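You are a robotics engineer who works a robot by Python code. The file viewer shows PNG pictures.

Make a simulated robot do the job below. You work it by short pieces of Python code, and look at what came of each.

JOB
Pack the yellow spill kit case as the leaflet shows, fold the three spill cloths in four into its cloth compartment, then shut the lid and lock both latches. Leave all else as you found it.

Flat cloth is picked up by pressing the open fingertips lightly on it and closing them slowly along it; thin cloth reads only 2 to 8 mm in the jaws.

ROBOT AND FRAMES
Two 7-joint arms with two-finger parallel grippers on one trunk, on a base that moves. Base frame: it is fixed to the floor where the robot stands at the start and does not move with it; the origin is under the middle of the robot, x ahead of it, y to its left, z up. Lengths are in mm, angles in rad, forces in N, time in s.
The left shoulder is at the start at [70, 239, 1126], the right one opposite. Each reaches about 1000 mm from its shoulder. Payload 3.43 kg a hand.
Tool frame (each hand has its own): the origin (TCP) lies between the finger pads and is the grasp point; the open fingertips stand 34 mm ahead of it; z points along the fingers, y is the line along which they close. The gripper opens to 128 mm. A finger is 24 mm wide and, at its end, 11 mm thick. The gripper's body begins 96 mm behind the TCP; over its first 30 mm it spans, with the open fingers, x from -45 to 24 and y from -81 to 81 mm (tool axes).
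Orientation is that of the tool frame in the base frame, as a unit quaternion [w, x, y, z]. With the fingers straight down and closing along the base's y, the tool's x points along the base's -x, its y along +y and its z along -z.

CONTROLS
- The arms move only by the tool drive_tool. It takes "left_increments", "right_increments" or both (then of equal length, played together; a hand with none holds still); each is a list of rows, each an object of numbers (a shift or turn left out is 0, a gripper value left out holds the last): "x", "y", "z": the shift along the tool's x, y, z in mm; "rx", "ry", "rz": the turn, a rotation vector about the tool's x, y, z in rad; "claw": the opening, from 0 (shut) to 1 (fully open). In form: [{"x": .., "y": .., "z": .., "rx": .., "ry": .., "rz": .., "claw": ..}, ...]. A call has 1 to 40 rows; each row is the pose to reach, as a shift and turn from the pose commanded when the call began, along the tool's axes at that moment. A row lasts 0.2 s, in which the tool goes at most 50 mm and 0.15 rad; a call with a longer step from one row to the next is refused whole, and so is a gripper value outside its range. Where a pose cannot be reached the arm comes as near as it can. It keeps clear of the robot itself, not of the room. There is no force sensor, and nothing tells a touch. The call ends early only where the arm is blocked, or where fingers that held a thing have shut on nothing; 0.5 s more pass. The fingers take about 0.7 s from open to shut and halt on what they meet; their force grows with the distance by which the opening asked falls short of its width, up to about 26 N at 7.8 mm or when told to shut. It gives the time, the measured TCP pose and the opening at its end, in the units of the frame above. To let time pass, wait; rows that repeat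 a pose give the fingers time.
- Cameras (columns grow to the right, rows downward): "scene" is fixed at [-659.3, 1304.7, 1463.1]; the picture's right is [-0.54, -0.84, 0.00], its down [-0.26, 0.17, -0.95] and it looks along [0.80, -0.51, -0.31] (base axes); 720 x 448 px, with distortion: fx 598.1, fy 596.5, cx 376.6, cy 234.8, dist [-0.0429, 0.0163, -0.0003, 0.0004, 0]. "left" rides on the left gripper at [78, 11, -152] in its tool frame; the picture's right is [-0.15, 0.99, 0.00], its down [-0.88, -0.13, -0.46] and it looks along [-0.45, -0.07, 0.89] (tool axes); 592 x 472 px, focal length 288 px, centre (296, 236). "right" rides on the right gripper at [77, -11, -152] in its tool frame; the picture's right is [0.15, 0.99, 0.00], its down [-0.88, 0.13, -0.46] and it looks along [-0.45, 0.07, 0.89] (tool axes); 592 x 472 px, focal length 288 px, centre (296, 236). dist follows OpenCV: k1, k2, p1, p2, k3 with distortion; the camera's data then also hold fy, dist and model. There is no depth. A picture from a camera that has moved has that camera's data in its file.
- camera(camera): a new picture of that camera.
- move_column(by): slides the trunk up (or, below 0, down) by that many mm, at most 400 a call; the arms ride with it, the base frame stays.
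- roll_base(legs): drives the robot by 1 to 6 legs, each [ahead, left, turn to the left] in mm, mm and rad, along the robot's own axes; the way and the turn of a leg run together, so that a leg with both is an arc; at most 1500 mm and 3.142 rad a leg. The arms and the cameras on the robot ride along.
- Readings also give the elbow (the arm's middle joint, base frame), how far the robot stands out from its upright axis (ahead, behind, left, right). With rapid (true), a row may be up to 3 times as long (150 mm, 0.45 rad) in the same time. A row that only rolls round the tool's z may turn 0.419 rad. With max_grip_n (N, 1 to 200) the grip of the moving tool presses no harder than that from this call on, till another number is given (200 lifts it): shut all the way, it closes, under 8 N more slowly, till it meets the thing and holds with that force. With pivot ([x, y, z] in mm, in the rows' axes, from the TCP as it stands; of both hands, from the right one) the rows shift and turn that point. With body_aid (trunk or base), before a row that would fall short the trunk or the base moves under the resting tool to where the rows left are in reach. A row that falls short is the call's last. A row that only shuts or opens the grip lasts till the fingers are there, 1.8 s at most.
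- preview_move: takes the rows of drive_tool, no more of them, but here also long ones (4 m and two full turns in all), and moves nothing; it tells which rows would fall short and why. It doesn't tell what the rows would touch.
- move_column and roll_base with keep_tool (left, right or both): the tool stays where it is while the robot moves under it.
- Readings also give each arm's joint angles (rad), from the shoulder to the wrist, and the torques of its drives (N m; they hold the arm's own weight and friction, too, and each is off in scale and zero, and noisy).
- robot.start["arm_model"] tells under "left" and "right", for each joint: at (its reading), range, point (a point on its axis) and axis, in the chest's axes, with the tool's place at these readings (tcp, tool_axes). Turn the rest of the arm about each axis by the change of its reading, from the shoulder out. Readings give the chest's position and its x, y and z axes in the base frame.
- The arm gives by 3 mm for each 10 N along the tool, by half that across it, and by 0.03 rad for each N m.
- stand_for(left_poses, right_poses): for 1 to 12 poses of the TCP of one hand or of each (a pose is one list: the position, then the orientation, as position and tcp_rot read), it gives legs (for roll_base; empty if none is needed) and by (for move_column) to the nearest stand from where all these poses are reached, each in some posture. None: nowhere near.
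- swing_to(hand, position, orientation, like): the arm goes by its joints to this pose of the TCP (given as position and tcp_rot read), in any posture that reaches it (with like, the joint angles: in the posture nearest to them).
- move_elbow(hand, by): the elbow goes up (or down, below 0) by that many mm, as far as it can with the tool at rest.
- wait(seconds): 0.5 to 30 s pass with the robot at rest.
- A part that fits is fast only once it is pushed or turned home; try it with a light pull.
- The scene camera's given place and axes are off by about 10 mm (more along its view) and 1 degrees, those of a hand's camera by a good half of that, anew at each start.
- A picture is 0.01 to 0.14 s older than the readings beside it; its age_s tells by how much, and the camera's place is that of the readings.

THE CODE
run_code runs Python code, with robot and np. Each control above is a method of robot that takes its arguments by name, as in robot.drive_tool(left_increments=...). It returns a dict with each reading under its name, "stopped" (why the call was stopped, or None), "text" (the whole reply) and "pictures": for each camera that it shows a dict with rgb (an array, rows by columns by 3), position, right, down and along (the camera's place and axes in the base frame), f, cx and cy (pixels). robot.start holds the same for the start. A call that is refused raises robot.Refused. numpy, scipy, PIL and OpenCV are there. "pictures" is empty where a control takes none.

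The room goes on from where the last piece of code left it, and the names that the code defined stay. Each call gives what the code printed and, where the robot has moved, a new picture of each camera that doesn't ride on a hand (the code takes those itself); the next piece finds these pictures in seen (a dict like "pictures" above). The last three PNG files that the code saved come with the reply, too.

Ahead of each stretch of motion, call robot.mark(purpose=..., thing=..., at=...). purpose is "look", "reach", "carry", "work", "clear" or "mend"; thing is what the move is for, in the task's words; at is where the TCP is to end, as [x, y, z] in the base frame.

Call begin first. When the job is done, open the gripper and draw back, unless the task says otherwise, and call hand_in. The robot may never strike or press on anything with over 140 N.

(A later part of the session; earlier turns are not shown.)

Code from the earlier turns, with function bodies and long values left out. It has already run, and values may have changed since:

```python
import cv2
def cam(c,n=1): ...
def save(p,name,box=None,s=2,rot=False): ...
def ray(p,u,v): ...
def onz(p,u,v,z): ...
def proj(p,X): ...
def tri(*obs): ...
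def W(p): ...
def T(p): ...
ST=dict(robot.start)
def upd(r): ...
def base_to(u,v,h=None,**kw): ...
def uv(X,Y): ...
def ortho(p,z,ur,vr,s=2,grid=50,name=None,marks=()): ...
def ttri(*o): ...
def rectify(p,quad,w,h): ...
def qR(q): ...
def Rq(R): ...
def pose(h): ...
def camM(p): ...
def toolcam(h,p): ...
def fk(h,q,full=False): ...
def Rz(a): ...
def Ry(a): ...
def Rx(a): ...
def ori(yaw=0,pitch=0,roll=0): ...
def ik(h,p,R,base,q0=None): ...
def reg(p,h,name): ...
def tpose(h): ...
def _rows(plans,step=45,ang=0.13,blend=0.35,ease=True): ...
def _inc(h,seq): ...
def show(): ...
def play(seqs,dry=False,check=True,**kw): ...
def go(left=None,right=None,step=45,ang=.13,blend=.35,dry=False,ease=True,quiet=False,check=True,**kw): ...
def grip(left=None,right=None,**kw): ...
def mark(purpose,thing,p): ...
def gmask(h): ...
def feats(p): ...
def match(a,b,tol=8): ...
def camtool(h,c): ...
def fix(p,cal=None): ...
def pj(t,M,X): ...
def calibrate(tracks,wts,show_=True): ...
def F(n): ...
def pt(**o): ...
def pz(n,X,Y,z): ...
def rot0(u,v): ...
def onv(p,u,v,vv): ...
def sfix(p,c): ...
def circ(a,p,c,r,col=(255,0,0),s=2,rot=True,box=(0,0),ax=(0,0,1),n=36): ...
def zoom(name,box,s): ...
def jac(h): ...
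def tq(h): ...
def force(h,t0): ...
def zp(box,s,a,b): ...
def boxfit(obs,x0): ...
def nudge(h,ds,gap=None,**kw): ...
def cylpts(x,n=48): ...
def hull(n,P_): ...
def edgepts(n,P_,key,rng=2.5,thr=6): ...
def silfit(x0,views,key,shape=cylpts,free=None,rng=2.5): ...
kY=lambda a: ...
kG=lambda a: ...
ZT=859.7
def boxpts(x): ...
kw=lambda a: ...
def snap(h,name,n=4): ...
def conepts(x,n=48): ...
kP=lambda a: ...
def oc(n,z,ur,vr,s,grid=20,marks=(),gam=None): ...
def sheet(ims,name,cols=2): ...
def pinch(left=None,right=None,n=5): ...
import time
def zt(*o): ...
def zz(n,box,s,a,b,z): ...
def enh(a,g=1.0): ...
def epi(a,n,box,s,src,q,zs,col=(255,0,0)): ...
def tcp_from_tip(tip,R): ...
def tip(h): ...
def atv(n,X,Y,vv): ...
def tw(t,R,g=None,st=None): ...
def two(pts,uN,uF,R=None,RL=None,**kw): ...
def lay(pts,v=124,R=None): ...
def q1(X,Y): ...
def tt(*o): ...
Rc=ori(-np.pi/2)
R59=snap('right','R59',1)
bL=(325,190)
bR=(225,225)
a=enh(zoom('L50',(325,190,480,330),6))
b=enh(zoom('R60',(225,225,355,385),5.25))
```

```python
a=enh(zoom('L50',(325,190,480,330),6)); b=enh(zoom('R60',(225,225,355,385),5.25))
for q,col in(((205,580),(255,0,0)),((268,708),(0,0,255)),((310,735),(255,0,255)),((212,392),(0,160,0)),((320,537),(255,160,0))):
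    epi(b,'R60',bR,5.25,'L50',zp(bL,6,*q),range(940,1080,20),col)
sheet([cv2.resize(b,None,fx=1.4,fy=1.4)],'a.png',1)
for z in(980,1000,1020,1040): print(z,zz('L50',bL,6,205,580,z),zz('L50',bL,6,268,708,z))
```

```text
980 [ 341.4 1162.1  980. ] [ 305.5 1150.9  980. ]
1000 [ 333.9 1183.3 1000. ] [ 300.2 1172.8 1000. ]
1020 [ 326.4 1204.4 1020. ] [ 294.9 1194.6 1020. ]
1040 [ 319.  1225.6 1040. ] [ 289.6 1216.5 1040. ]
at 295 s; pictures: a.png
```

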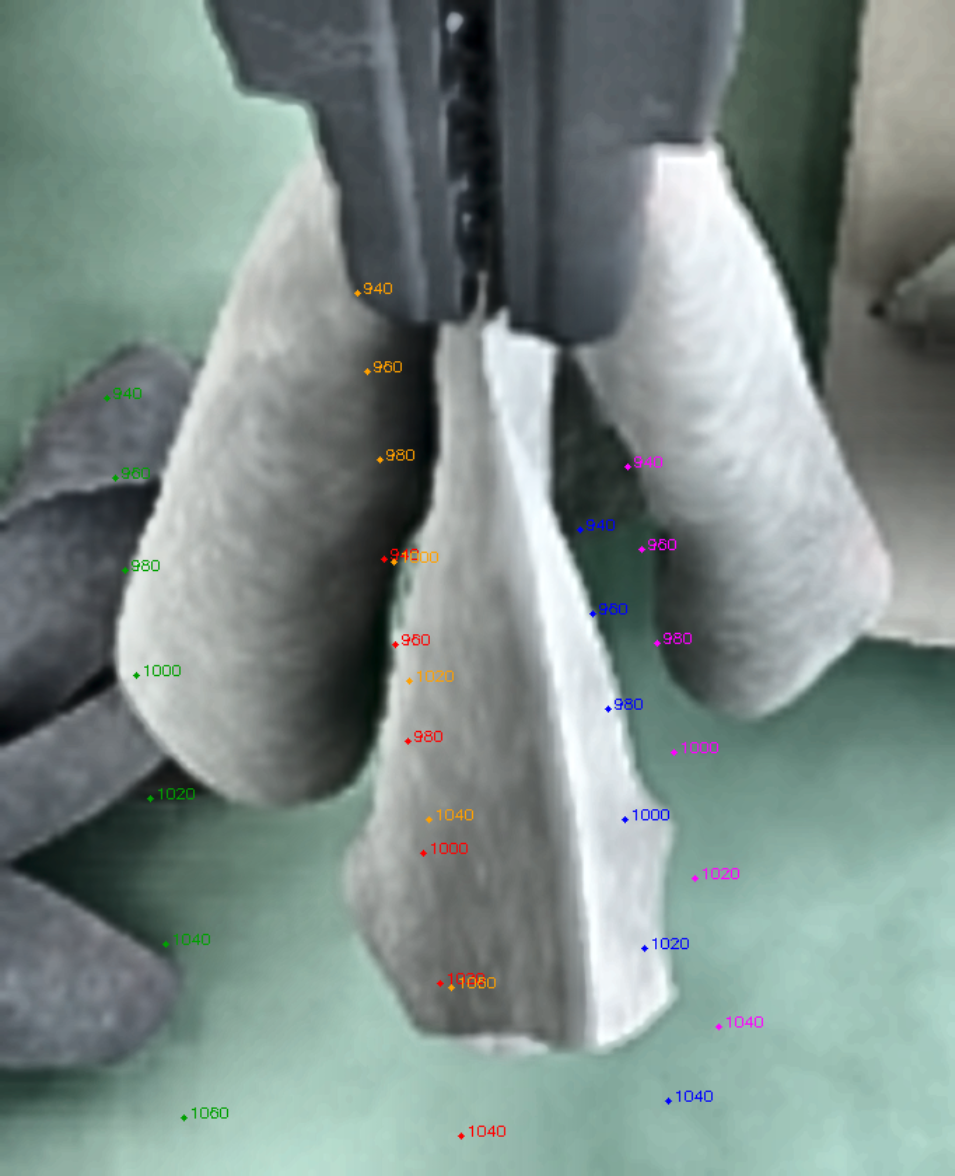

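```python
pR0,RR0=tpose('right'); cl=RR0.T@(np.array([332,1188,1005.])-pR0)
mark('mend','white cloth',(284,1326,1016))
yw=-.85; d=np.array([np.cos(yw),np.sin(yw),0]); R=ori(yw,.7)
pR=np.array([310,1270,1245]); RR=ori(-.85); c=pR+RR@cl; print(c)
go(right=[(pR,RR)],left=[tw(c-70*d+[0,0,40],R,44)],step=25,ang=.1)
time.sleep(2.5)
L51=snap('left','L51',3); R61=snap('right','R61',2)
a=enh(zoom('L51',(215,115,385,300),4.5)); w=proj(F('L51'),W(c)); cv2.drawMarker(a,(int((591.5-w[0]-215)*4.5),int((471.5-w[1]-115)*4.5)),(255,0,0),0,14)
sheet([a,enh(zoom('R61',(215,215,385,400),4.5))],'a.png')
```

```text
[ 292.78 1306.97 1010.99]
left [ 232.4 1375.6 1076.9] z [ 0.42 -0.48 -0.77] y [ 0.75  0.66 -0.  ] gap 42.5 q [ 1.68  0.94 -1.99  2.37 -2.32  0.77 -2.24] elb [  56. 1804. 1358.]
right [ 310.2 1269.3 1244.7] z [-0. -0. -1.] y [ 0.75  0.66 -0.  ] gap 2.0 q [ 1.77  0.18 -1.48  1.49 -1.38  1.71 -0.96] elb [ 194.  952. 1431.]
at 300 s; pictures: scene, a.png
```

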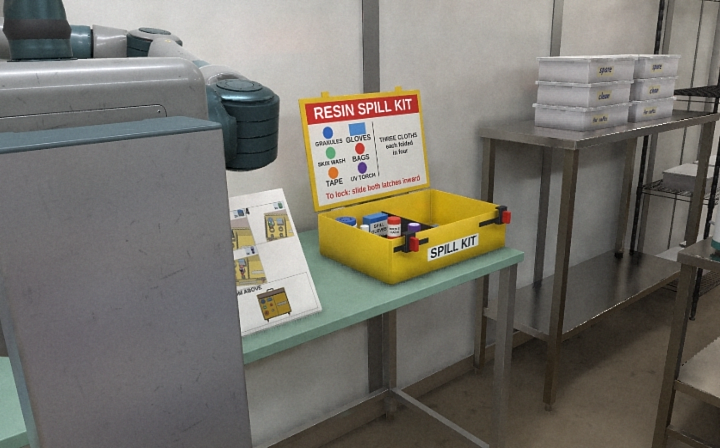

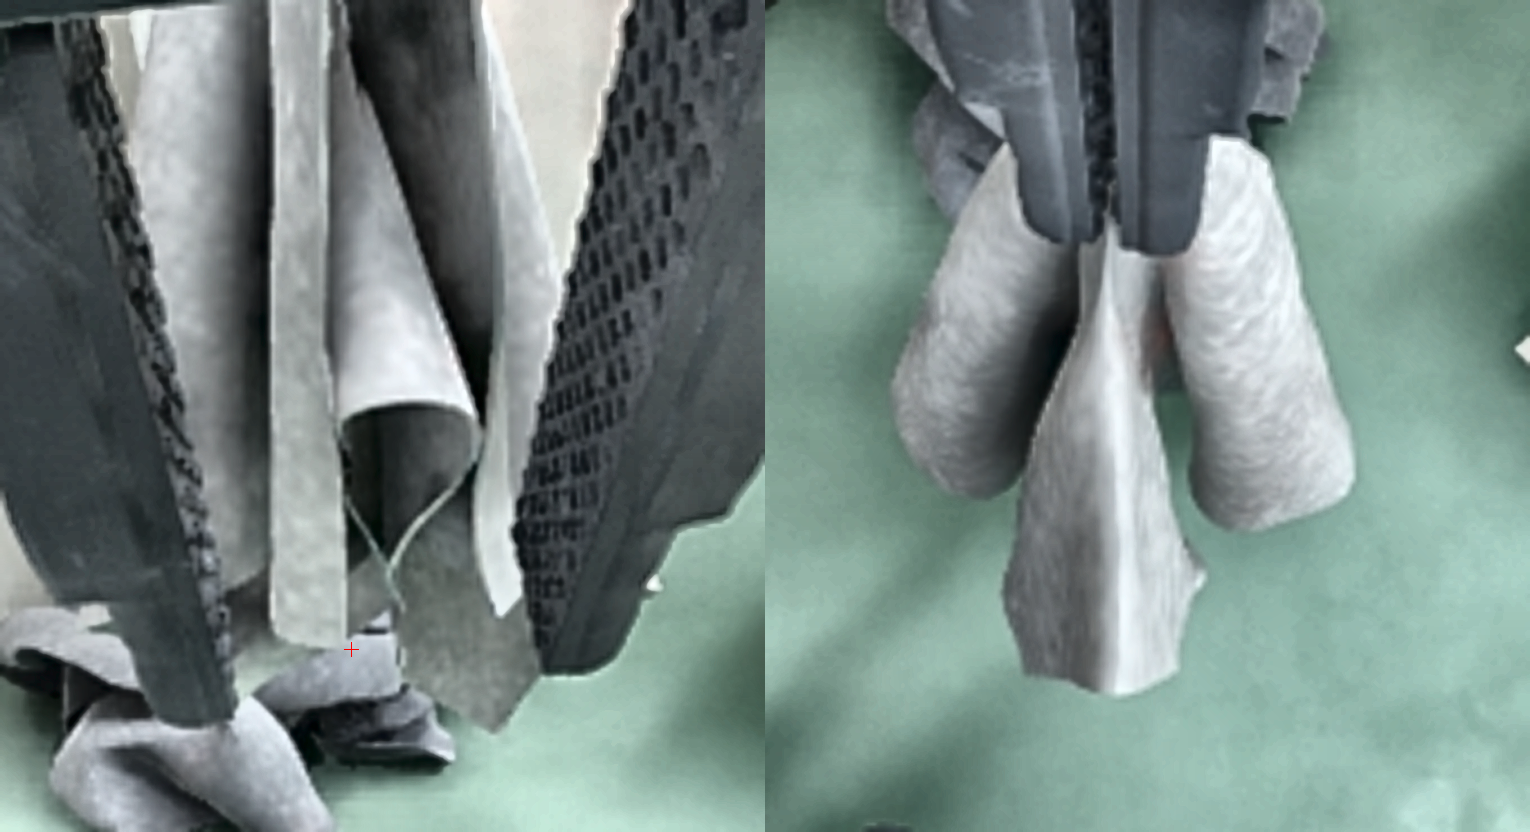

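```python
c=zz('L51',(215,115),4.5,312,645,1011); print(c)
R=ori(yw,.75)
go(left=[tw(c-22*d+[0,0,22],R,34,20),tw(c+14*d+[0,0,5],R,33,14)])
L52=snap('left','L52',1)
sheet([enh(zoom('L52',(215,115,385,300),4.5))],'a.png',1)
```

```text
[ 301.2 1309.1 1011. ]
left [ 295.2 1316.5 1040.3] z [ 0.45 -0.51 -0.73] y [0.75 0.66 0.01] gap 32.5 q [ 1.54  0.76 -1.92  2.15 -2.43  0.71 -2.2 ] elb [ 109. 1749. 1321.]
right [ 310.2 1269.6 1244.7] z [-0. -0. -1.] y [ 0.75  0.66 -0.  ] gap 2.0 q [ 1.78  0.18 -1.48  1.49 -1.38  1.71 -0.96] elb [ 194.  953. 1432.]
at 302 s; pictures: scene, a.png
```

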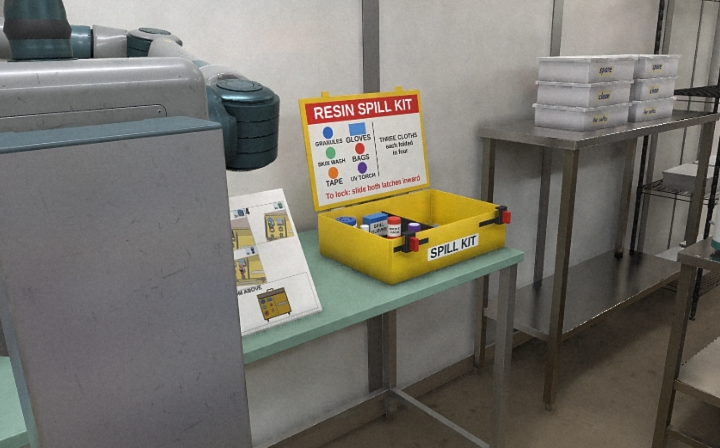

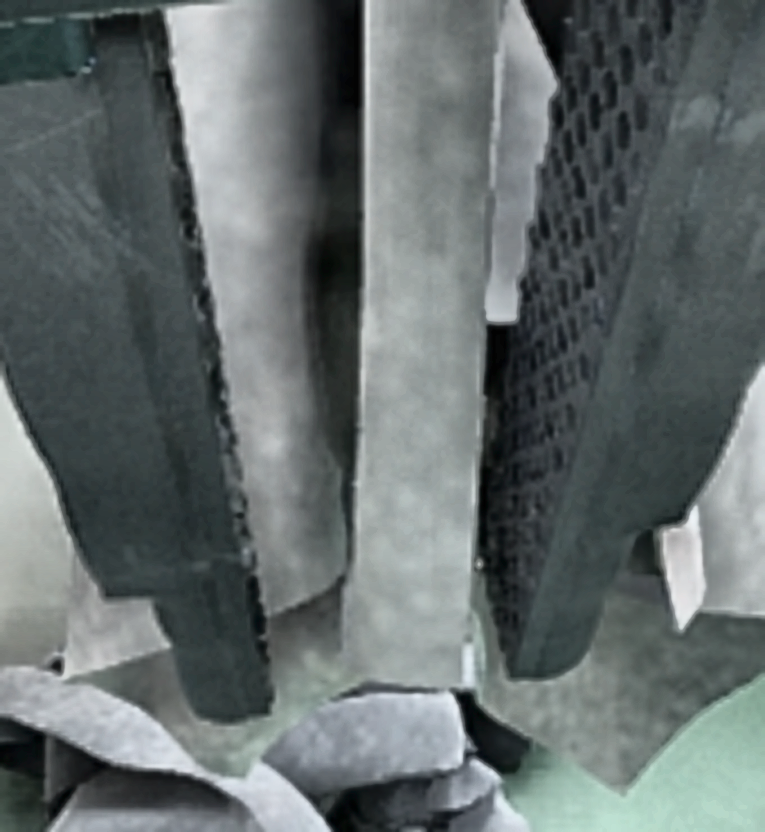

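```python
pinch(left=True,n=3)
if ST['left_finger_gap']>1.2:
    go(left=[tw((285,1390,1090),ori(-.6,.45)),tw((265,1430,1270),ori(-.3,.15))],right=[((290,1262,1250),ori(-.6)),((262,1245,1255),ori(-.3))],step=30)
    grip(right=50)
    go(left=[((265,1400,1345),ori(0)),((265,1350,1360),ori(0))],right=[((200,1130,1290),ori(.2,.1),60),((130,1040,1270),ori(.8,.3),70)],step=30)
    time.sleep(2.5)
L53=snap('left','L53',1); R62=snap('right','R62',1)
sheet([enh(zoom('L53',(210,200,390,420),4)),enh(zoom('R62',(180,100,360,320),4))],'a.png')
```

```text
gaps 9.6 2.0 [ 295.2 1316.2 1040.3] [ 310.2 1269.6 1244.7]
left [ 258.9 1430.  1303.7] z [ 0.14 -0.05 -0.99] y [ 0.3   0.95 -0.01] gap 3.9 q [ 2.21  0.72 -1.87  1.96 -1.2   1.42 -2.28] elb [  57. 1736. 1539.]
right [ 262.2 1246.9 1256.4] z [ 0.    0.02 -1.  ] y [0.29 0.96 0.02] gap 2.0 q [ 1.77  0.26 -1.42  1.7  -1.35  1.73 -1.38] elb [ 189.  917. 1431.]
gaps 2.2 50.0
left [ 265.2 1349.1 1359.6] z [ 0.  0. -1.] y [0. 1. 0.] gap 2.2 q [ 2.26  0.47 -1.86  1.69 -0.97  1.55 -2.02] elb [  90. 1642. 1585.]
right [ 129.  1039.6 1269.6] z [ 0.21  0.21 -0.95] y [-0.72  0.7  -0.  ] gap 70.1 q [ 1.71  0.94 -1.14  2.44 -1.31  1.63 -2.39] elb [  49.  670. 1392.]
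at 316 s; pictures: scene, a.png
```

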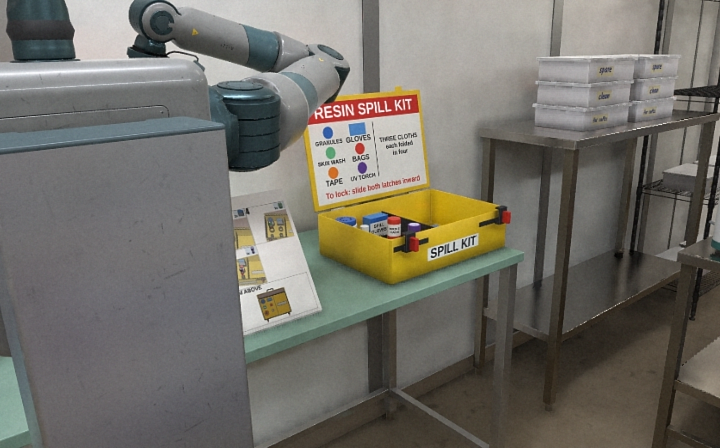

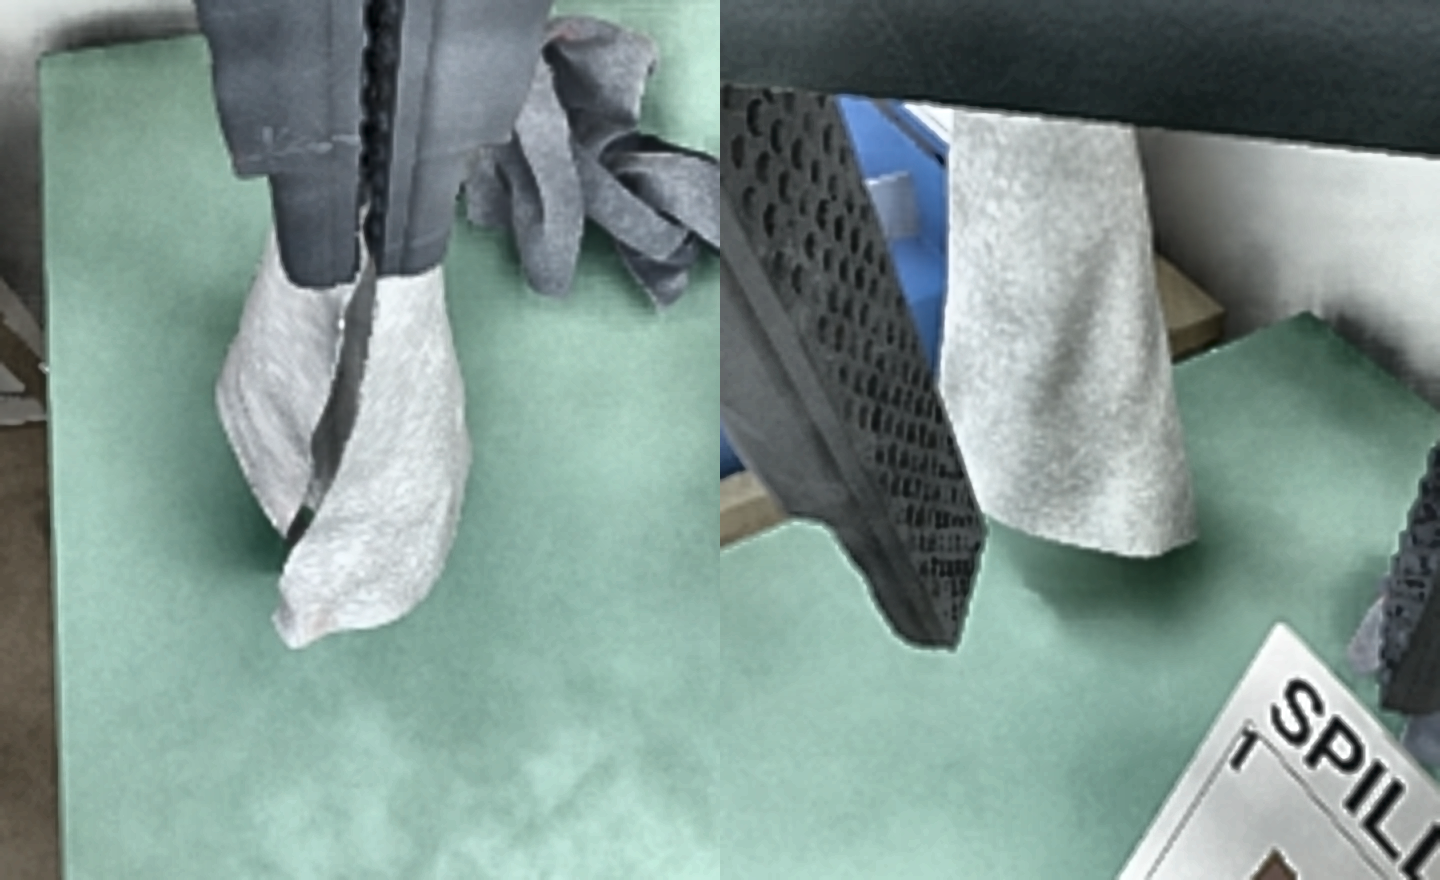

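```python
mark('reach','white cloth second corner',(200,1320,980))
go(left=[((270,1350,1360),ori(.6)),((275,1350,1360),ori(1.15))],right=[((110,1220,1220),ori(.5,.35),60),((100,1285,1075),ori(.2,.5),56)],ang=.11)
time.sleep(2.5)
L54=snap('left','L54',2); R63=snap('right','R63',2)
bL=(220,225); bR=(205,125)
sheet([enh(zoom('L54',(220,225,360,395),5)),enh(zoom('R63',(205,125,345,295),5))],'a.png')
```

```text
left [ 275.7 1350.4 1360.3] z [-0.  0. -1.] y [-0.91  0.41  0.  ] gap 2.2 q [ 2.39  0.4  -2.09  1.65 -0.83  1.42 -1.  ] elb [  66. 1617. 1627.]
right [  99.9 1285.5 1075.3] z [ 0.47  0.1  -0.88] y [-0.2   0.98  0.  ] gap 57.1 q [ 1.59  0.04 -1.79  2.43 -2.14  1.71 -0.94] elb [ 206. 1013. 1341.]
at 322 s; pictures: scene, a.png
```

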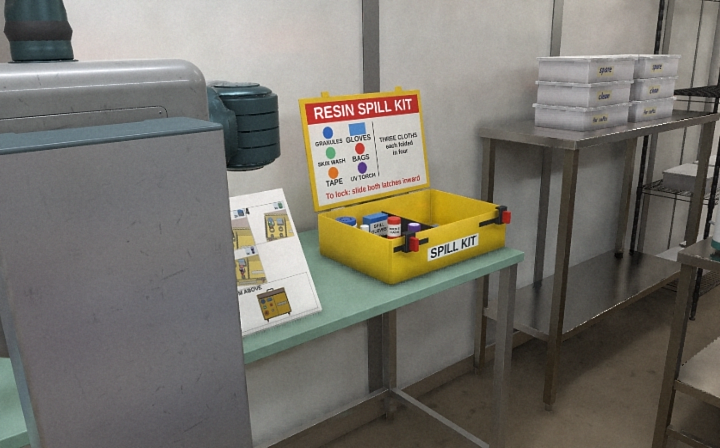

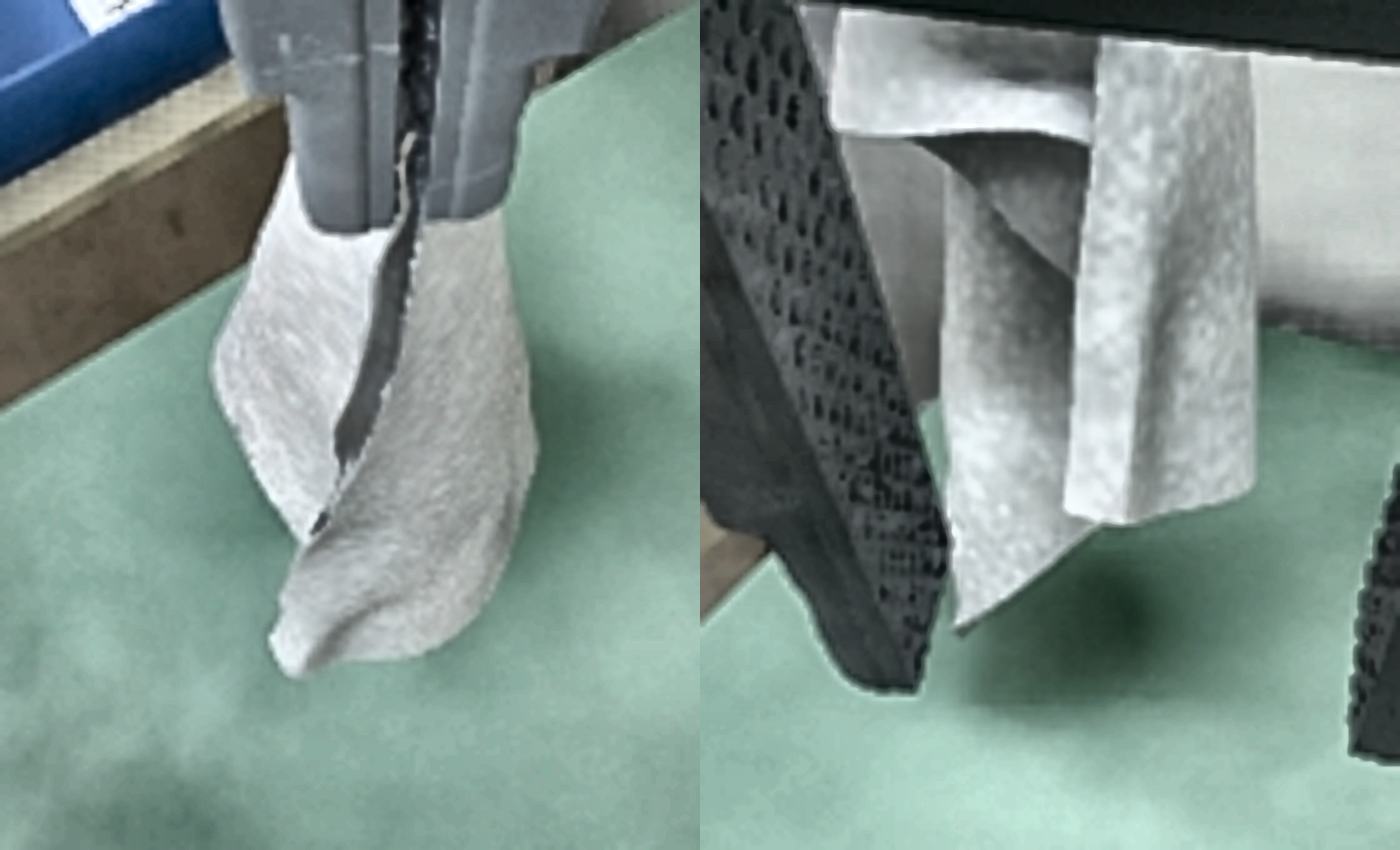

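```python
c1,e1=zt(('L54',bL,5,270,640),('R63',bR,5,365,510)); c2,e2=zt(('L54',bL,5,298,677),('R63',bR,5,430,524)); c3,e3=zt(('L54',bL,5,450,645),('R63',bR,5,553,490)); print(c1,e1,c2,e2,c3,e3)
c=(c1+c2)/2; yw=.2; d=np.array([np.cos(yw),np.sin(yw),0]); R=ori(yw,.8)
go(right=[tw(c-28*d+[0,0,28],R,44),tw(c+15*d+[0,0,4],R,42,14)])
R64=snap('right','R64',1); L55=snap('left','L55',1)
sheet([enh(zoom('L55',(190,225,360,395),4)),enh(zoom('R64',(205,125,375,295),4))],'a.png')
```

```text
[ 226.  1343.6  987.3] [0.5, 0.5] [ 228.  1328.7  986.5] [0.8, 0.8] [ 276.2 1311.1  972.6] [0.1, 0.1]
left [ 275.1 1350.6 1360.3] z [-0.  0. -1.] y [-0.91  0.41  0.  ] gap 2.2 q [ 2.39  0.4  -2.09  1.65 -0.83  1.42 -1.  ] elb [  65. 1617. 1627.]
right [ 218.2 1334.2 1014.7] z [ 0.7   0.14 -0.7 ] y [-0.2   0.98 -0.01] gap 41.1 q [ 1.53 -0.01 -2.03  2.13 -2.57  1.6  -1.02] elb [ 204. 1031. 1311.]
at 324 s; pictures: scene, a.png
```

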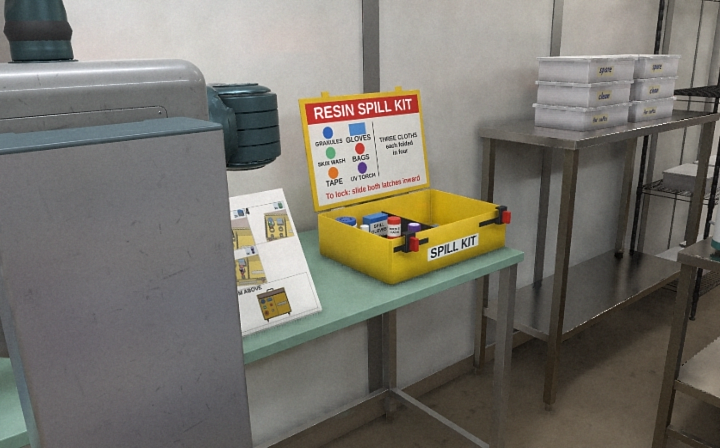

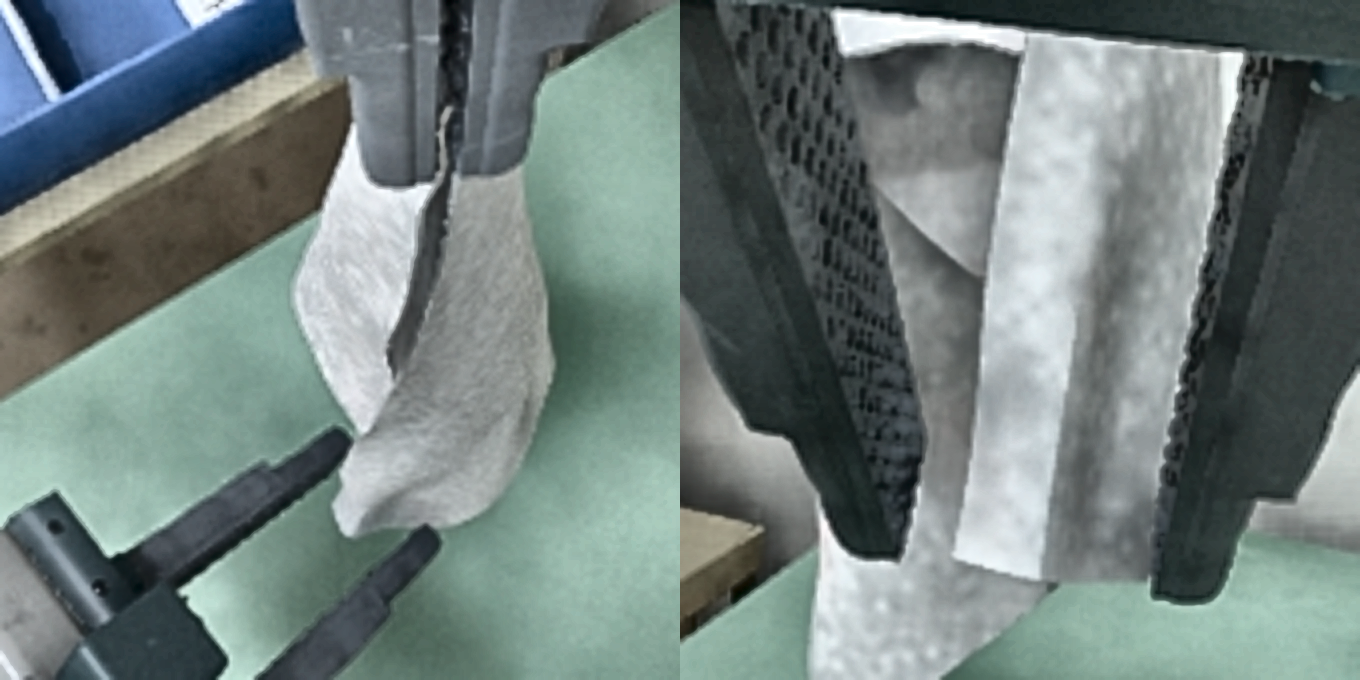

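```python
pinch(right=True,n=3); dd=np.linalg.norm(tip('left')-tip('right')); print(dd)
mark('work','white cloth',(200,1440,1190))
uN=32; uF=uN+dd-3
go(left=[((325,1380,1310),ori(.7)),tw((uF,1440,ZT+310),ori(0))],right=[tw((110,1375,1050),ori(.1,.5)),tw((uN,1440,ZT+310),ori(0,.08))],step=32)
time.sleep(2)
L56=snap('left','L56',1); R65=snap('right','R65',1)
sheet([zoom('L56',(120,130,470,472),2),zoom('R65',(120,130,470,472),2)],'a.png')
```

```text
gaps 2.2 11.6 [ 275.2 1350.5 1360.2] [ 218.1 1333.5 1014.7]
337.09591348210154
left [ 362.4 1439.8 1202.8] z [-0.01  0.   -1.  ] y [-0.  1.  0.] gap 2.2 q [ 2.02  0.55 -2.03  1.56 -1.18  1.39 -2.26] elb [ 125. 1675. 1495.]
right [  30.9 1440.8 1203.7] z [ 0.09  0.   -1.  ] y [0. 1. 0.] gap 11.4 q [ 1.78 -0.27 -1.43  1.89 -1.43  1.63 -0.96] elb [ 171. 1145. 1430.]
at 331 s; pictures: scene, a.png
```

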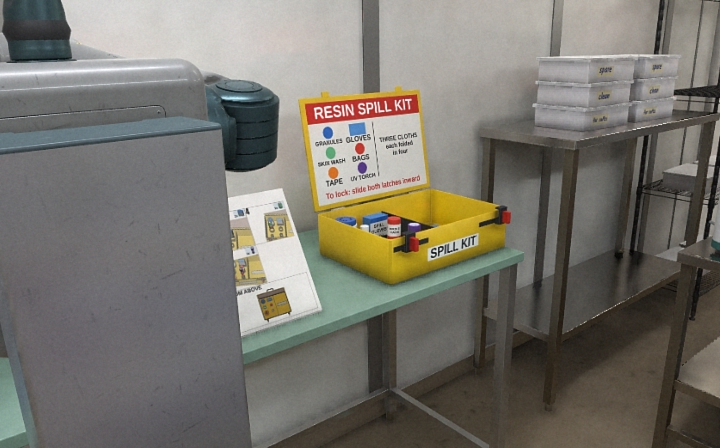

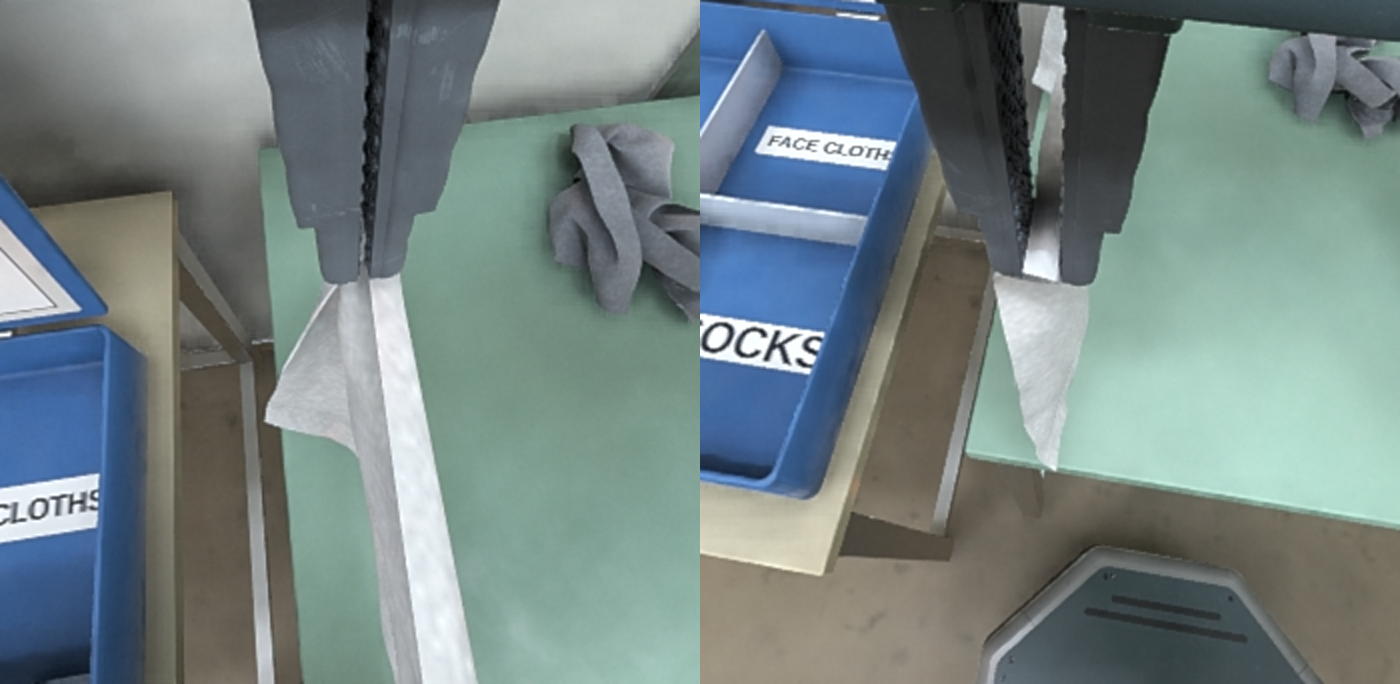

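```python
pts=[(1438,268,22),(1420,238,22),(1335,150,25),(1230,55,25),(1178,15,18),(1168,8,10)]
go(left=[tw((364,v,ZT+h),ori(-.1),None,st) for v,h,st in pts],right=[tw((31,v,ZT+h),ori(0,.05),None,st) for v,h,st in pts],quiet=True)
mark('clear','white cloth',(190,1295,1090))
go(left=[tw((364,1161,ZT+10),ori(-.1),28,4),tw((360,1158,ZT+65),ori(-.1),36),tw((320,1290,ZT+200),ori(0),44)],
   right=[tw((31,1161,ZT+10),ori(0,.03),34,4),tw((34,1162,ZT+60),ori(0,-.02),40),tw((70,1295,ZT+200),ori(0,0),44)])
time.sleep(1)
L57=snap('left','L57',3); R66=snap('right','R66',3)
sheet([oc(n,862,(-10,470),(1100,1500),1.8,gam=1.8) for n in('L57','R66')],'a.png')
```

```text
left [ 319.9 1291.  1092.2] z [ 0.01  0.   -1.  ] y [-0.  1.  0.] gap 43.1 q [ 1.87  0.3  -2.05  1.67 -1.31  1.18 -1.89] elb [ 179. 1577. 1452.]
right [  68.5 1295.3 1093.5] z [-0.01  0.   -1.  ] y [-0.01  1.    0.  ] gap 43.0 q [ 1.69  0.09 -1.71  2.2  -1.54  1.39 -1.05] elb [ 203.  991. 1390.]
at 339 s; pictures: scene, a.png
```

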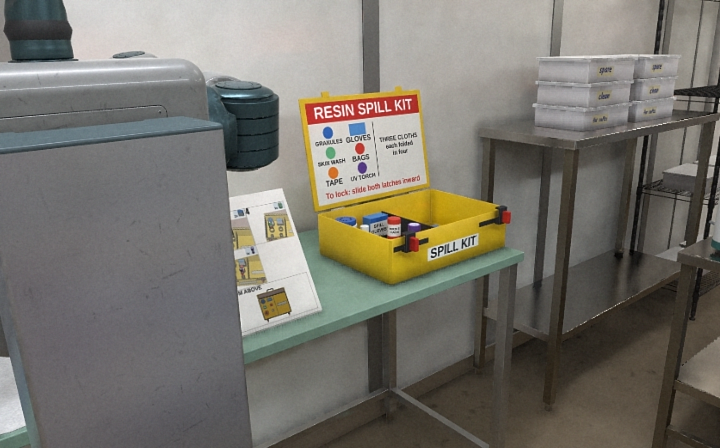

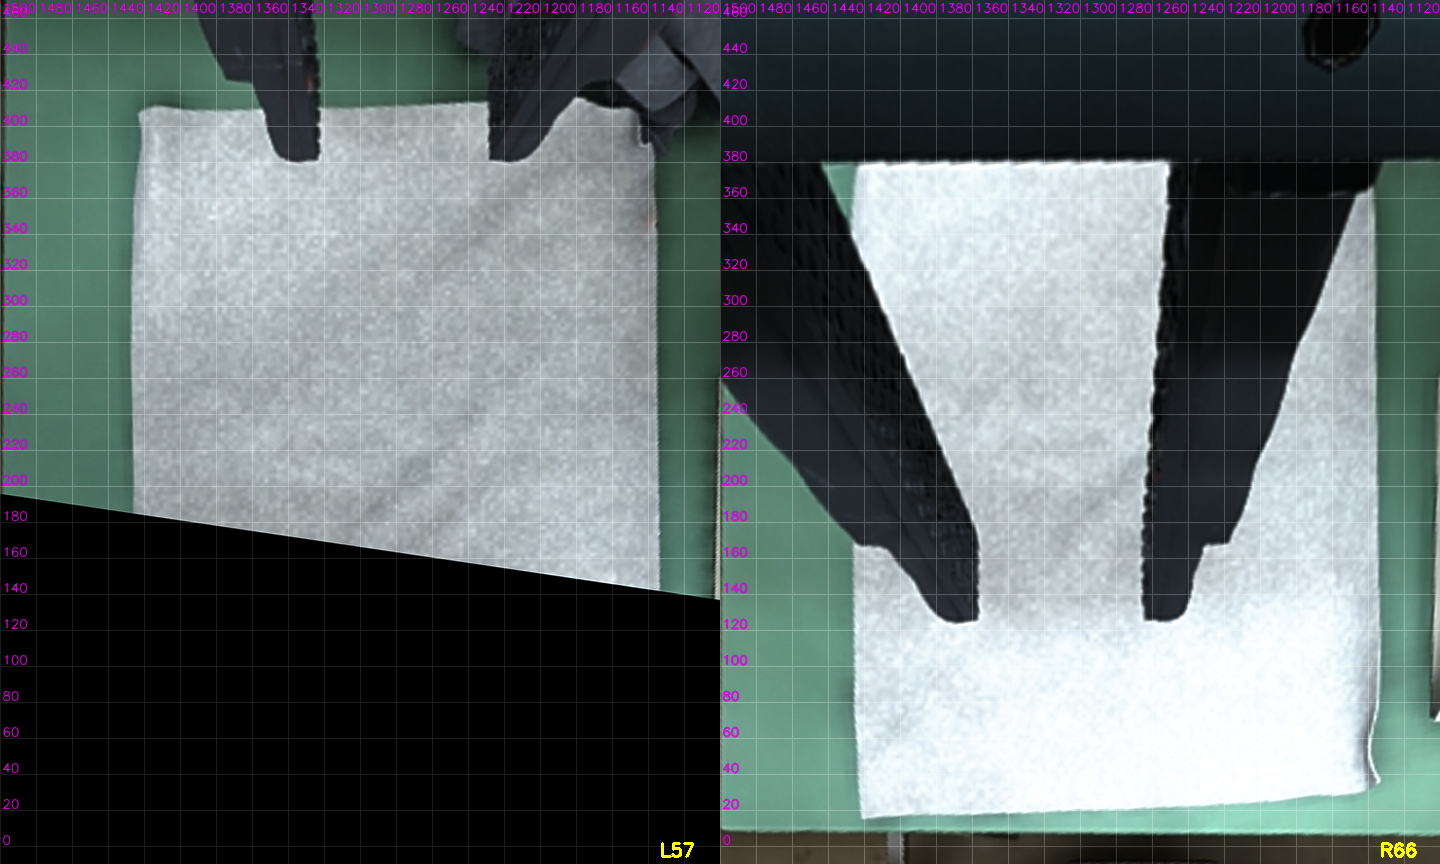

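```python
mark('work','white cloth',(215,1280,894))
go(left=[((378,1280.8,912),ori(.006),44),((378,1280.8,893.5),ori(.006),44,8)],right=[((54,1278.7,912),ori(.006),44),((54,1278.7,893.5),ori(.006),44,8)],blend=0,quiet=True)
pinch(left=True,right=True)
L58=snap('left','L58',1); R67=snap('right','R67',1)
sheet([zoom('L58',(0,130,592,400),1.2),zoom('R67',(0,130,592,400),1.2)],'a.png')
```

```text
gaps 2.4 2.3 [ 378.4 1280.2  895.3] [  54.3 1278.2  895.4]
at 343 s; pictures: scene, a.png
```

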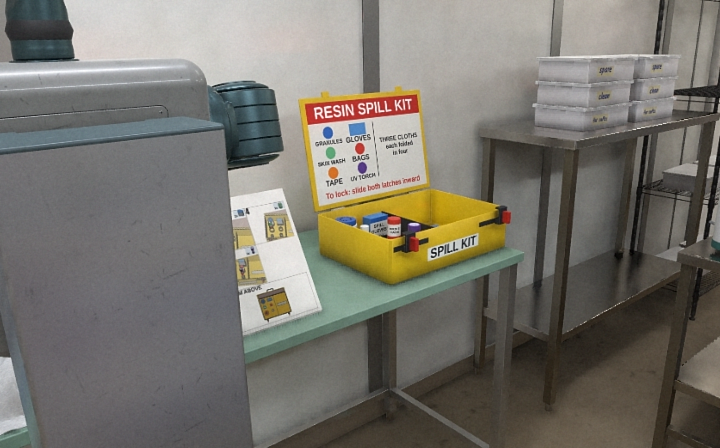

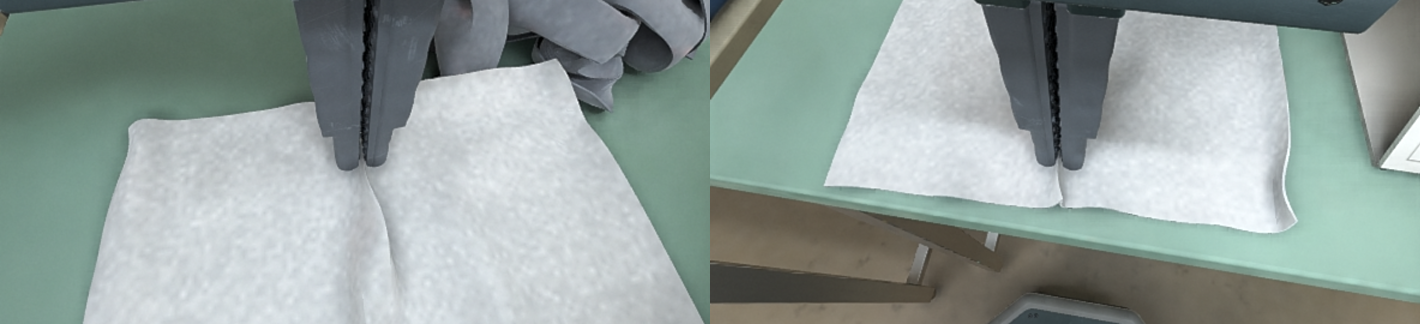

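```python
go(left=[tw((376,1285,ZT+110),ori(0),None,25),tw((371,1400,ZT+165),ori(0),None,22)],right=[tw((51.5,1284,ZT+110),ori(0),None,25),tw((46,1400,ZT+165),ori(0),None,22)],quiet=True)
time.sleep(1)
L59=snap('left','L59',1); R68=snap('right','R68',1)
sheet([zoom('L59',(120,130,470,472),1.6),zoom('R68',(120,130,470,472),1.6)],'b.png')
if min(ST['left_finger_gap'],ST['right_finger_gap'])>1.3:
    two([(1394,138,20),(1354,100,20),(1290,34,20),(1264,7,12)],46,370.5,quiet=True)
    mark('clear','white cloth',(205,1320,1080))
    go(left=[tw((370.5,1259,ZT+9),ori(0),26,3),tw((370.5,1257,ZT+70),ori(0),34),tw((400,1450,ZT+270),ori(0),44)],
       right=[tw((46,1259,ZT+9),ori(0),26,3),tw((47,1257,ZT+70),ori(0),34),tw((175,1310,ZT+190),ori(-1.3),70)])
    L60=snap('left','L60',2); R69=snap('right','R69',2)
    sheet([oc(n,864,(-30,450),(1160,1500),2,gam=1.8) for n in('L60','R69')],'a.png')
```

```text
left [ 400.1 1449.5 1163.9] z [-0.  0. -1.] y [0.01 1.   0.  ] gap 43.5 q [ 1.94  0.52 -2.04  1.44 -1.22  1.35 -2.34] elb [ 143. 1665. 1465.]
right [ 175.4 1310.1 1083.6] z [-0.01  0.   -1.  ] y [ 0.96  0.27 -0.01] gap 68.3 q [ 1.64  0.13 -1.7   1.91 -1.55  1.44 -0.07] elb [ 205.  974. 1366.]
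at 356 s; pictures: scene, b.png, a.png
```

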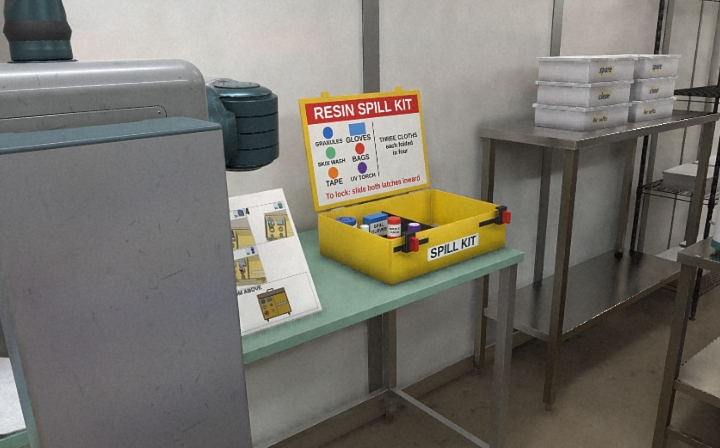

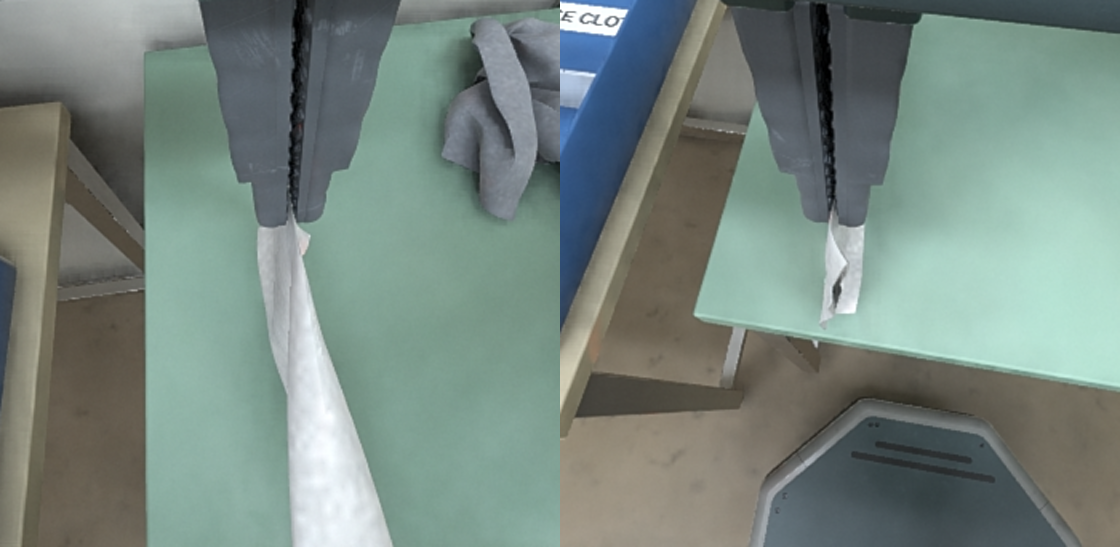

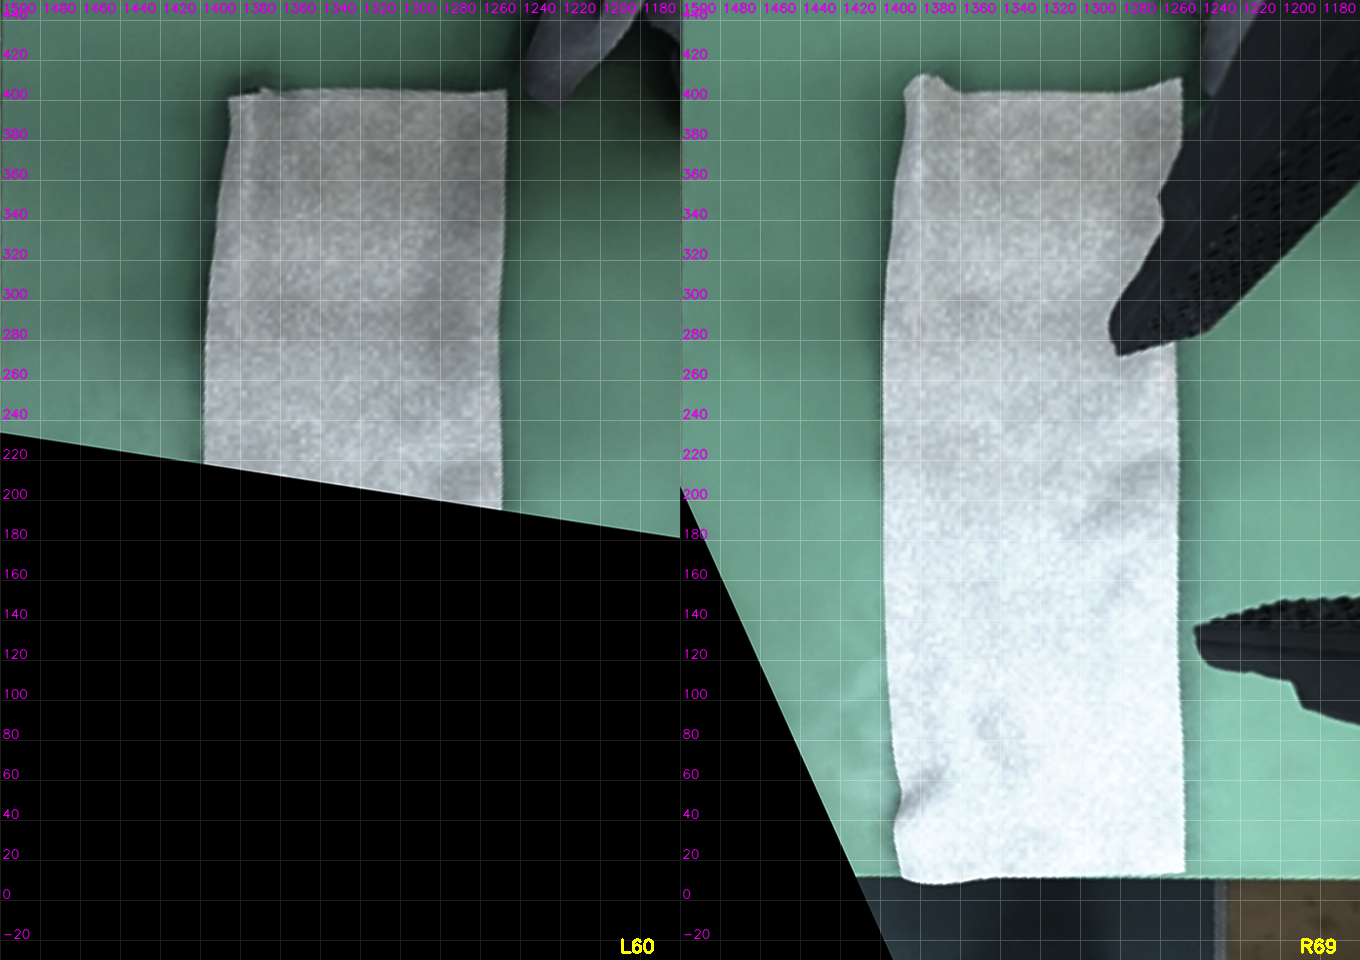

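```python
mark('work','white cloth',(207.5,1326,893))
go(right=[((207.5,1326,914),Rc,84),((207.5,1326,892.5),Rc,84,8)],blend=0)
R70=snap('right','R70',1)
pinch(right=True,n=9)
R71=snap('right','R71',2)
sheet([zoom('R70',(0,120,592,430),1.6),zoom('R71',(0,120,592,430),1.6),enh(zoom('R71',(220,240,360,400),3.1))],'a.png',1)
```

```text
left [ 399.6 1448.4 1165. ] z [-0.    0.01 -1.  ] y [0.01 1.   0.01] gap 43.5 q [ 1.94  0.52 -2.03  1.44 -1.22  1.36 -2.34] elb [ 143. 1664. 1463.]
right [ 208.1 1325.2  896.1] z [ 0. -0. -1.] y [ 1. -0.  0.] gap 82.3 q [ 1.38  0.06 -1.89  1.64 -1.8   1.26  0.08] elb [ 196. 1005. 1244.]
gaps 43.5 10.6 [ 400.2 1448.8 1164.5] [ 208.  1326.2  896.1]
at 360 s; pictures: scene, a.png
```

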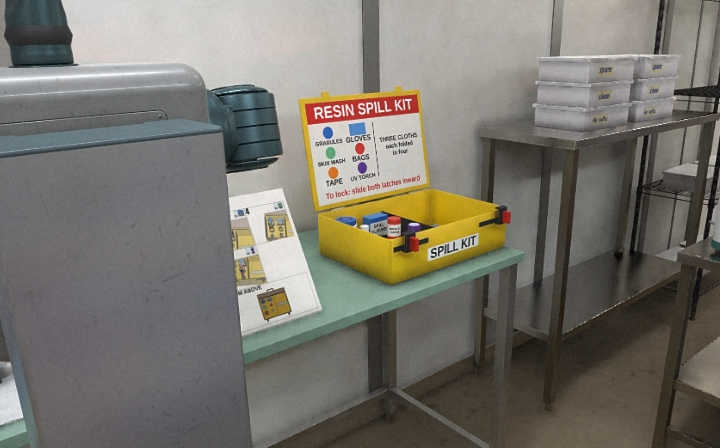

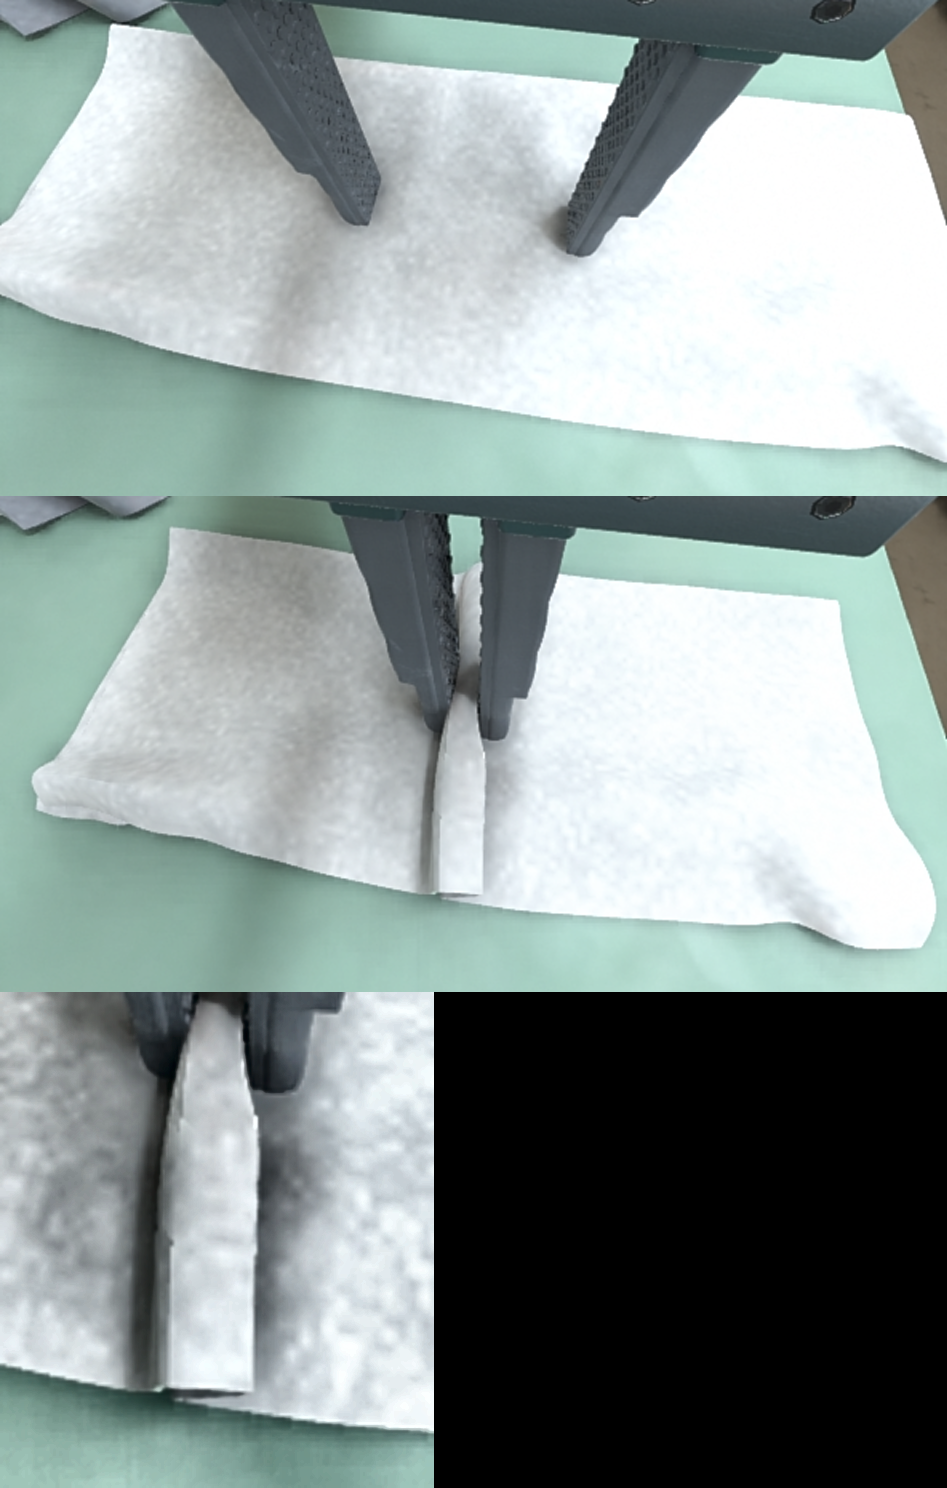

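```python
mark('carry','white cloth',(300,125,920))
go(right=[((208,1326,965),Rc,None,20)],quiet=True); print(ST['right_finger_gap'])
R72=snap('right','R72',1)
ok=ST['right_finger_gap']>3.2
if ok:
    go(right=[((208,1326,1060),Rc,None,25),((225,1315,1140),Rc,None,25),((320,1150,1240),Rc,None,32)],left=[(None,None),((380,1450,1200),ori()),((290,1430,1200),ori(0,0,-.55),30)])
    time.sleep(1.5)
    L61=snap('left','L61',3); R73=snap('right','R73',1)
    sheet([np.ascontiguousarray(np.rot90(enh(zoom('L61',(330,160,570,330),3.5)))),enh(zoom('R73',(220,220,360,420),4.2))],'a.png')
save(R72,'r.png',rot=True,s=1.3)
```

```text
10.4
left [ 289.7 1429.5 1200.1] z [ 0.   -0.53 -0.85] y [-0.01  0.85 -0.53] gap 29.5 q [ 1.89  0.92 -1.84  1.86 -1.02  1.08 -2.33] elb [  50. 1799. 1419.]
right [ 320.  1149.1 1239.8] z [ 0. -0. -1.] y [ 1. -0.  0.] gap 10.4 q [ 1.82  0.44 -1.55  1.64 -1.35  1.68 -0.35] elb [ 166.  847. 1435.]
at 368 s; pictures: scene, a.png, r.png
```

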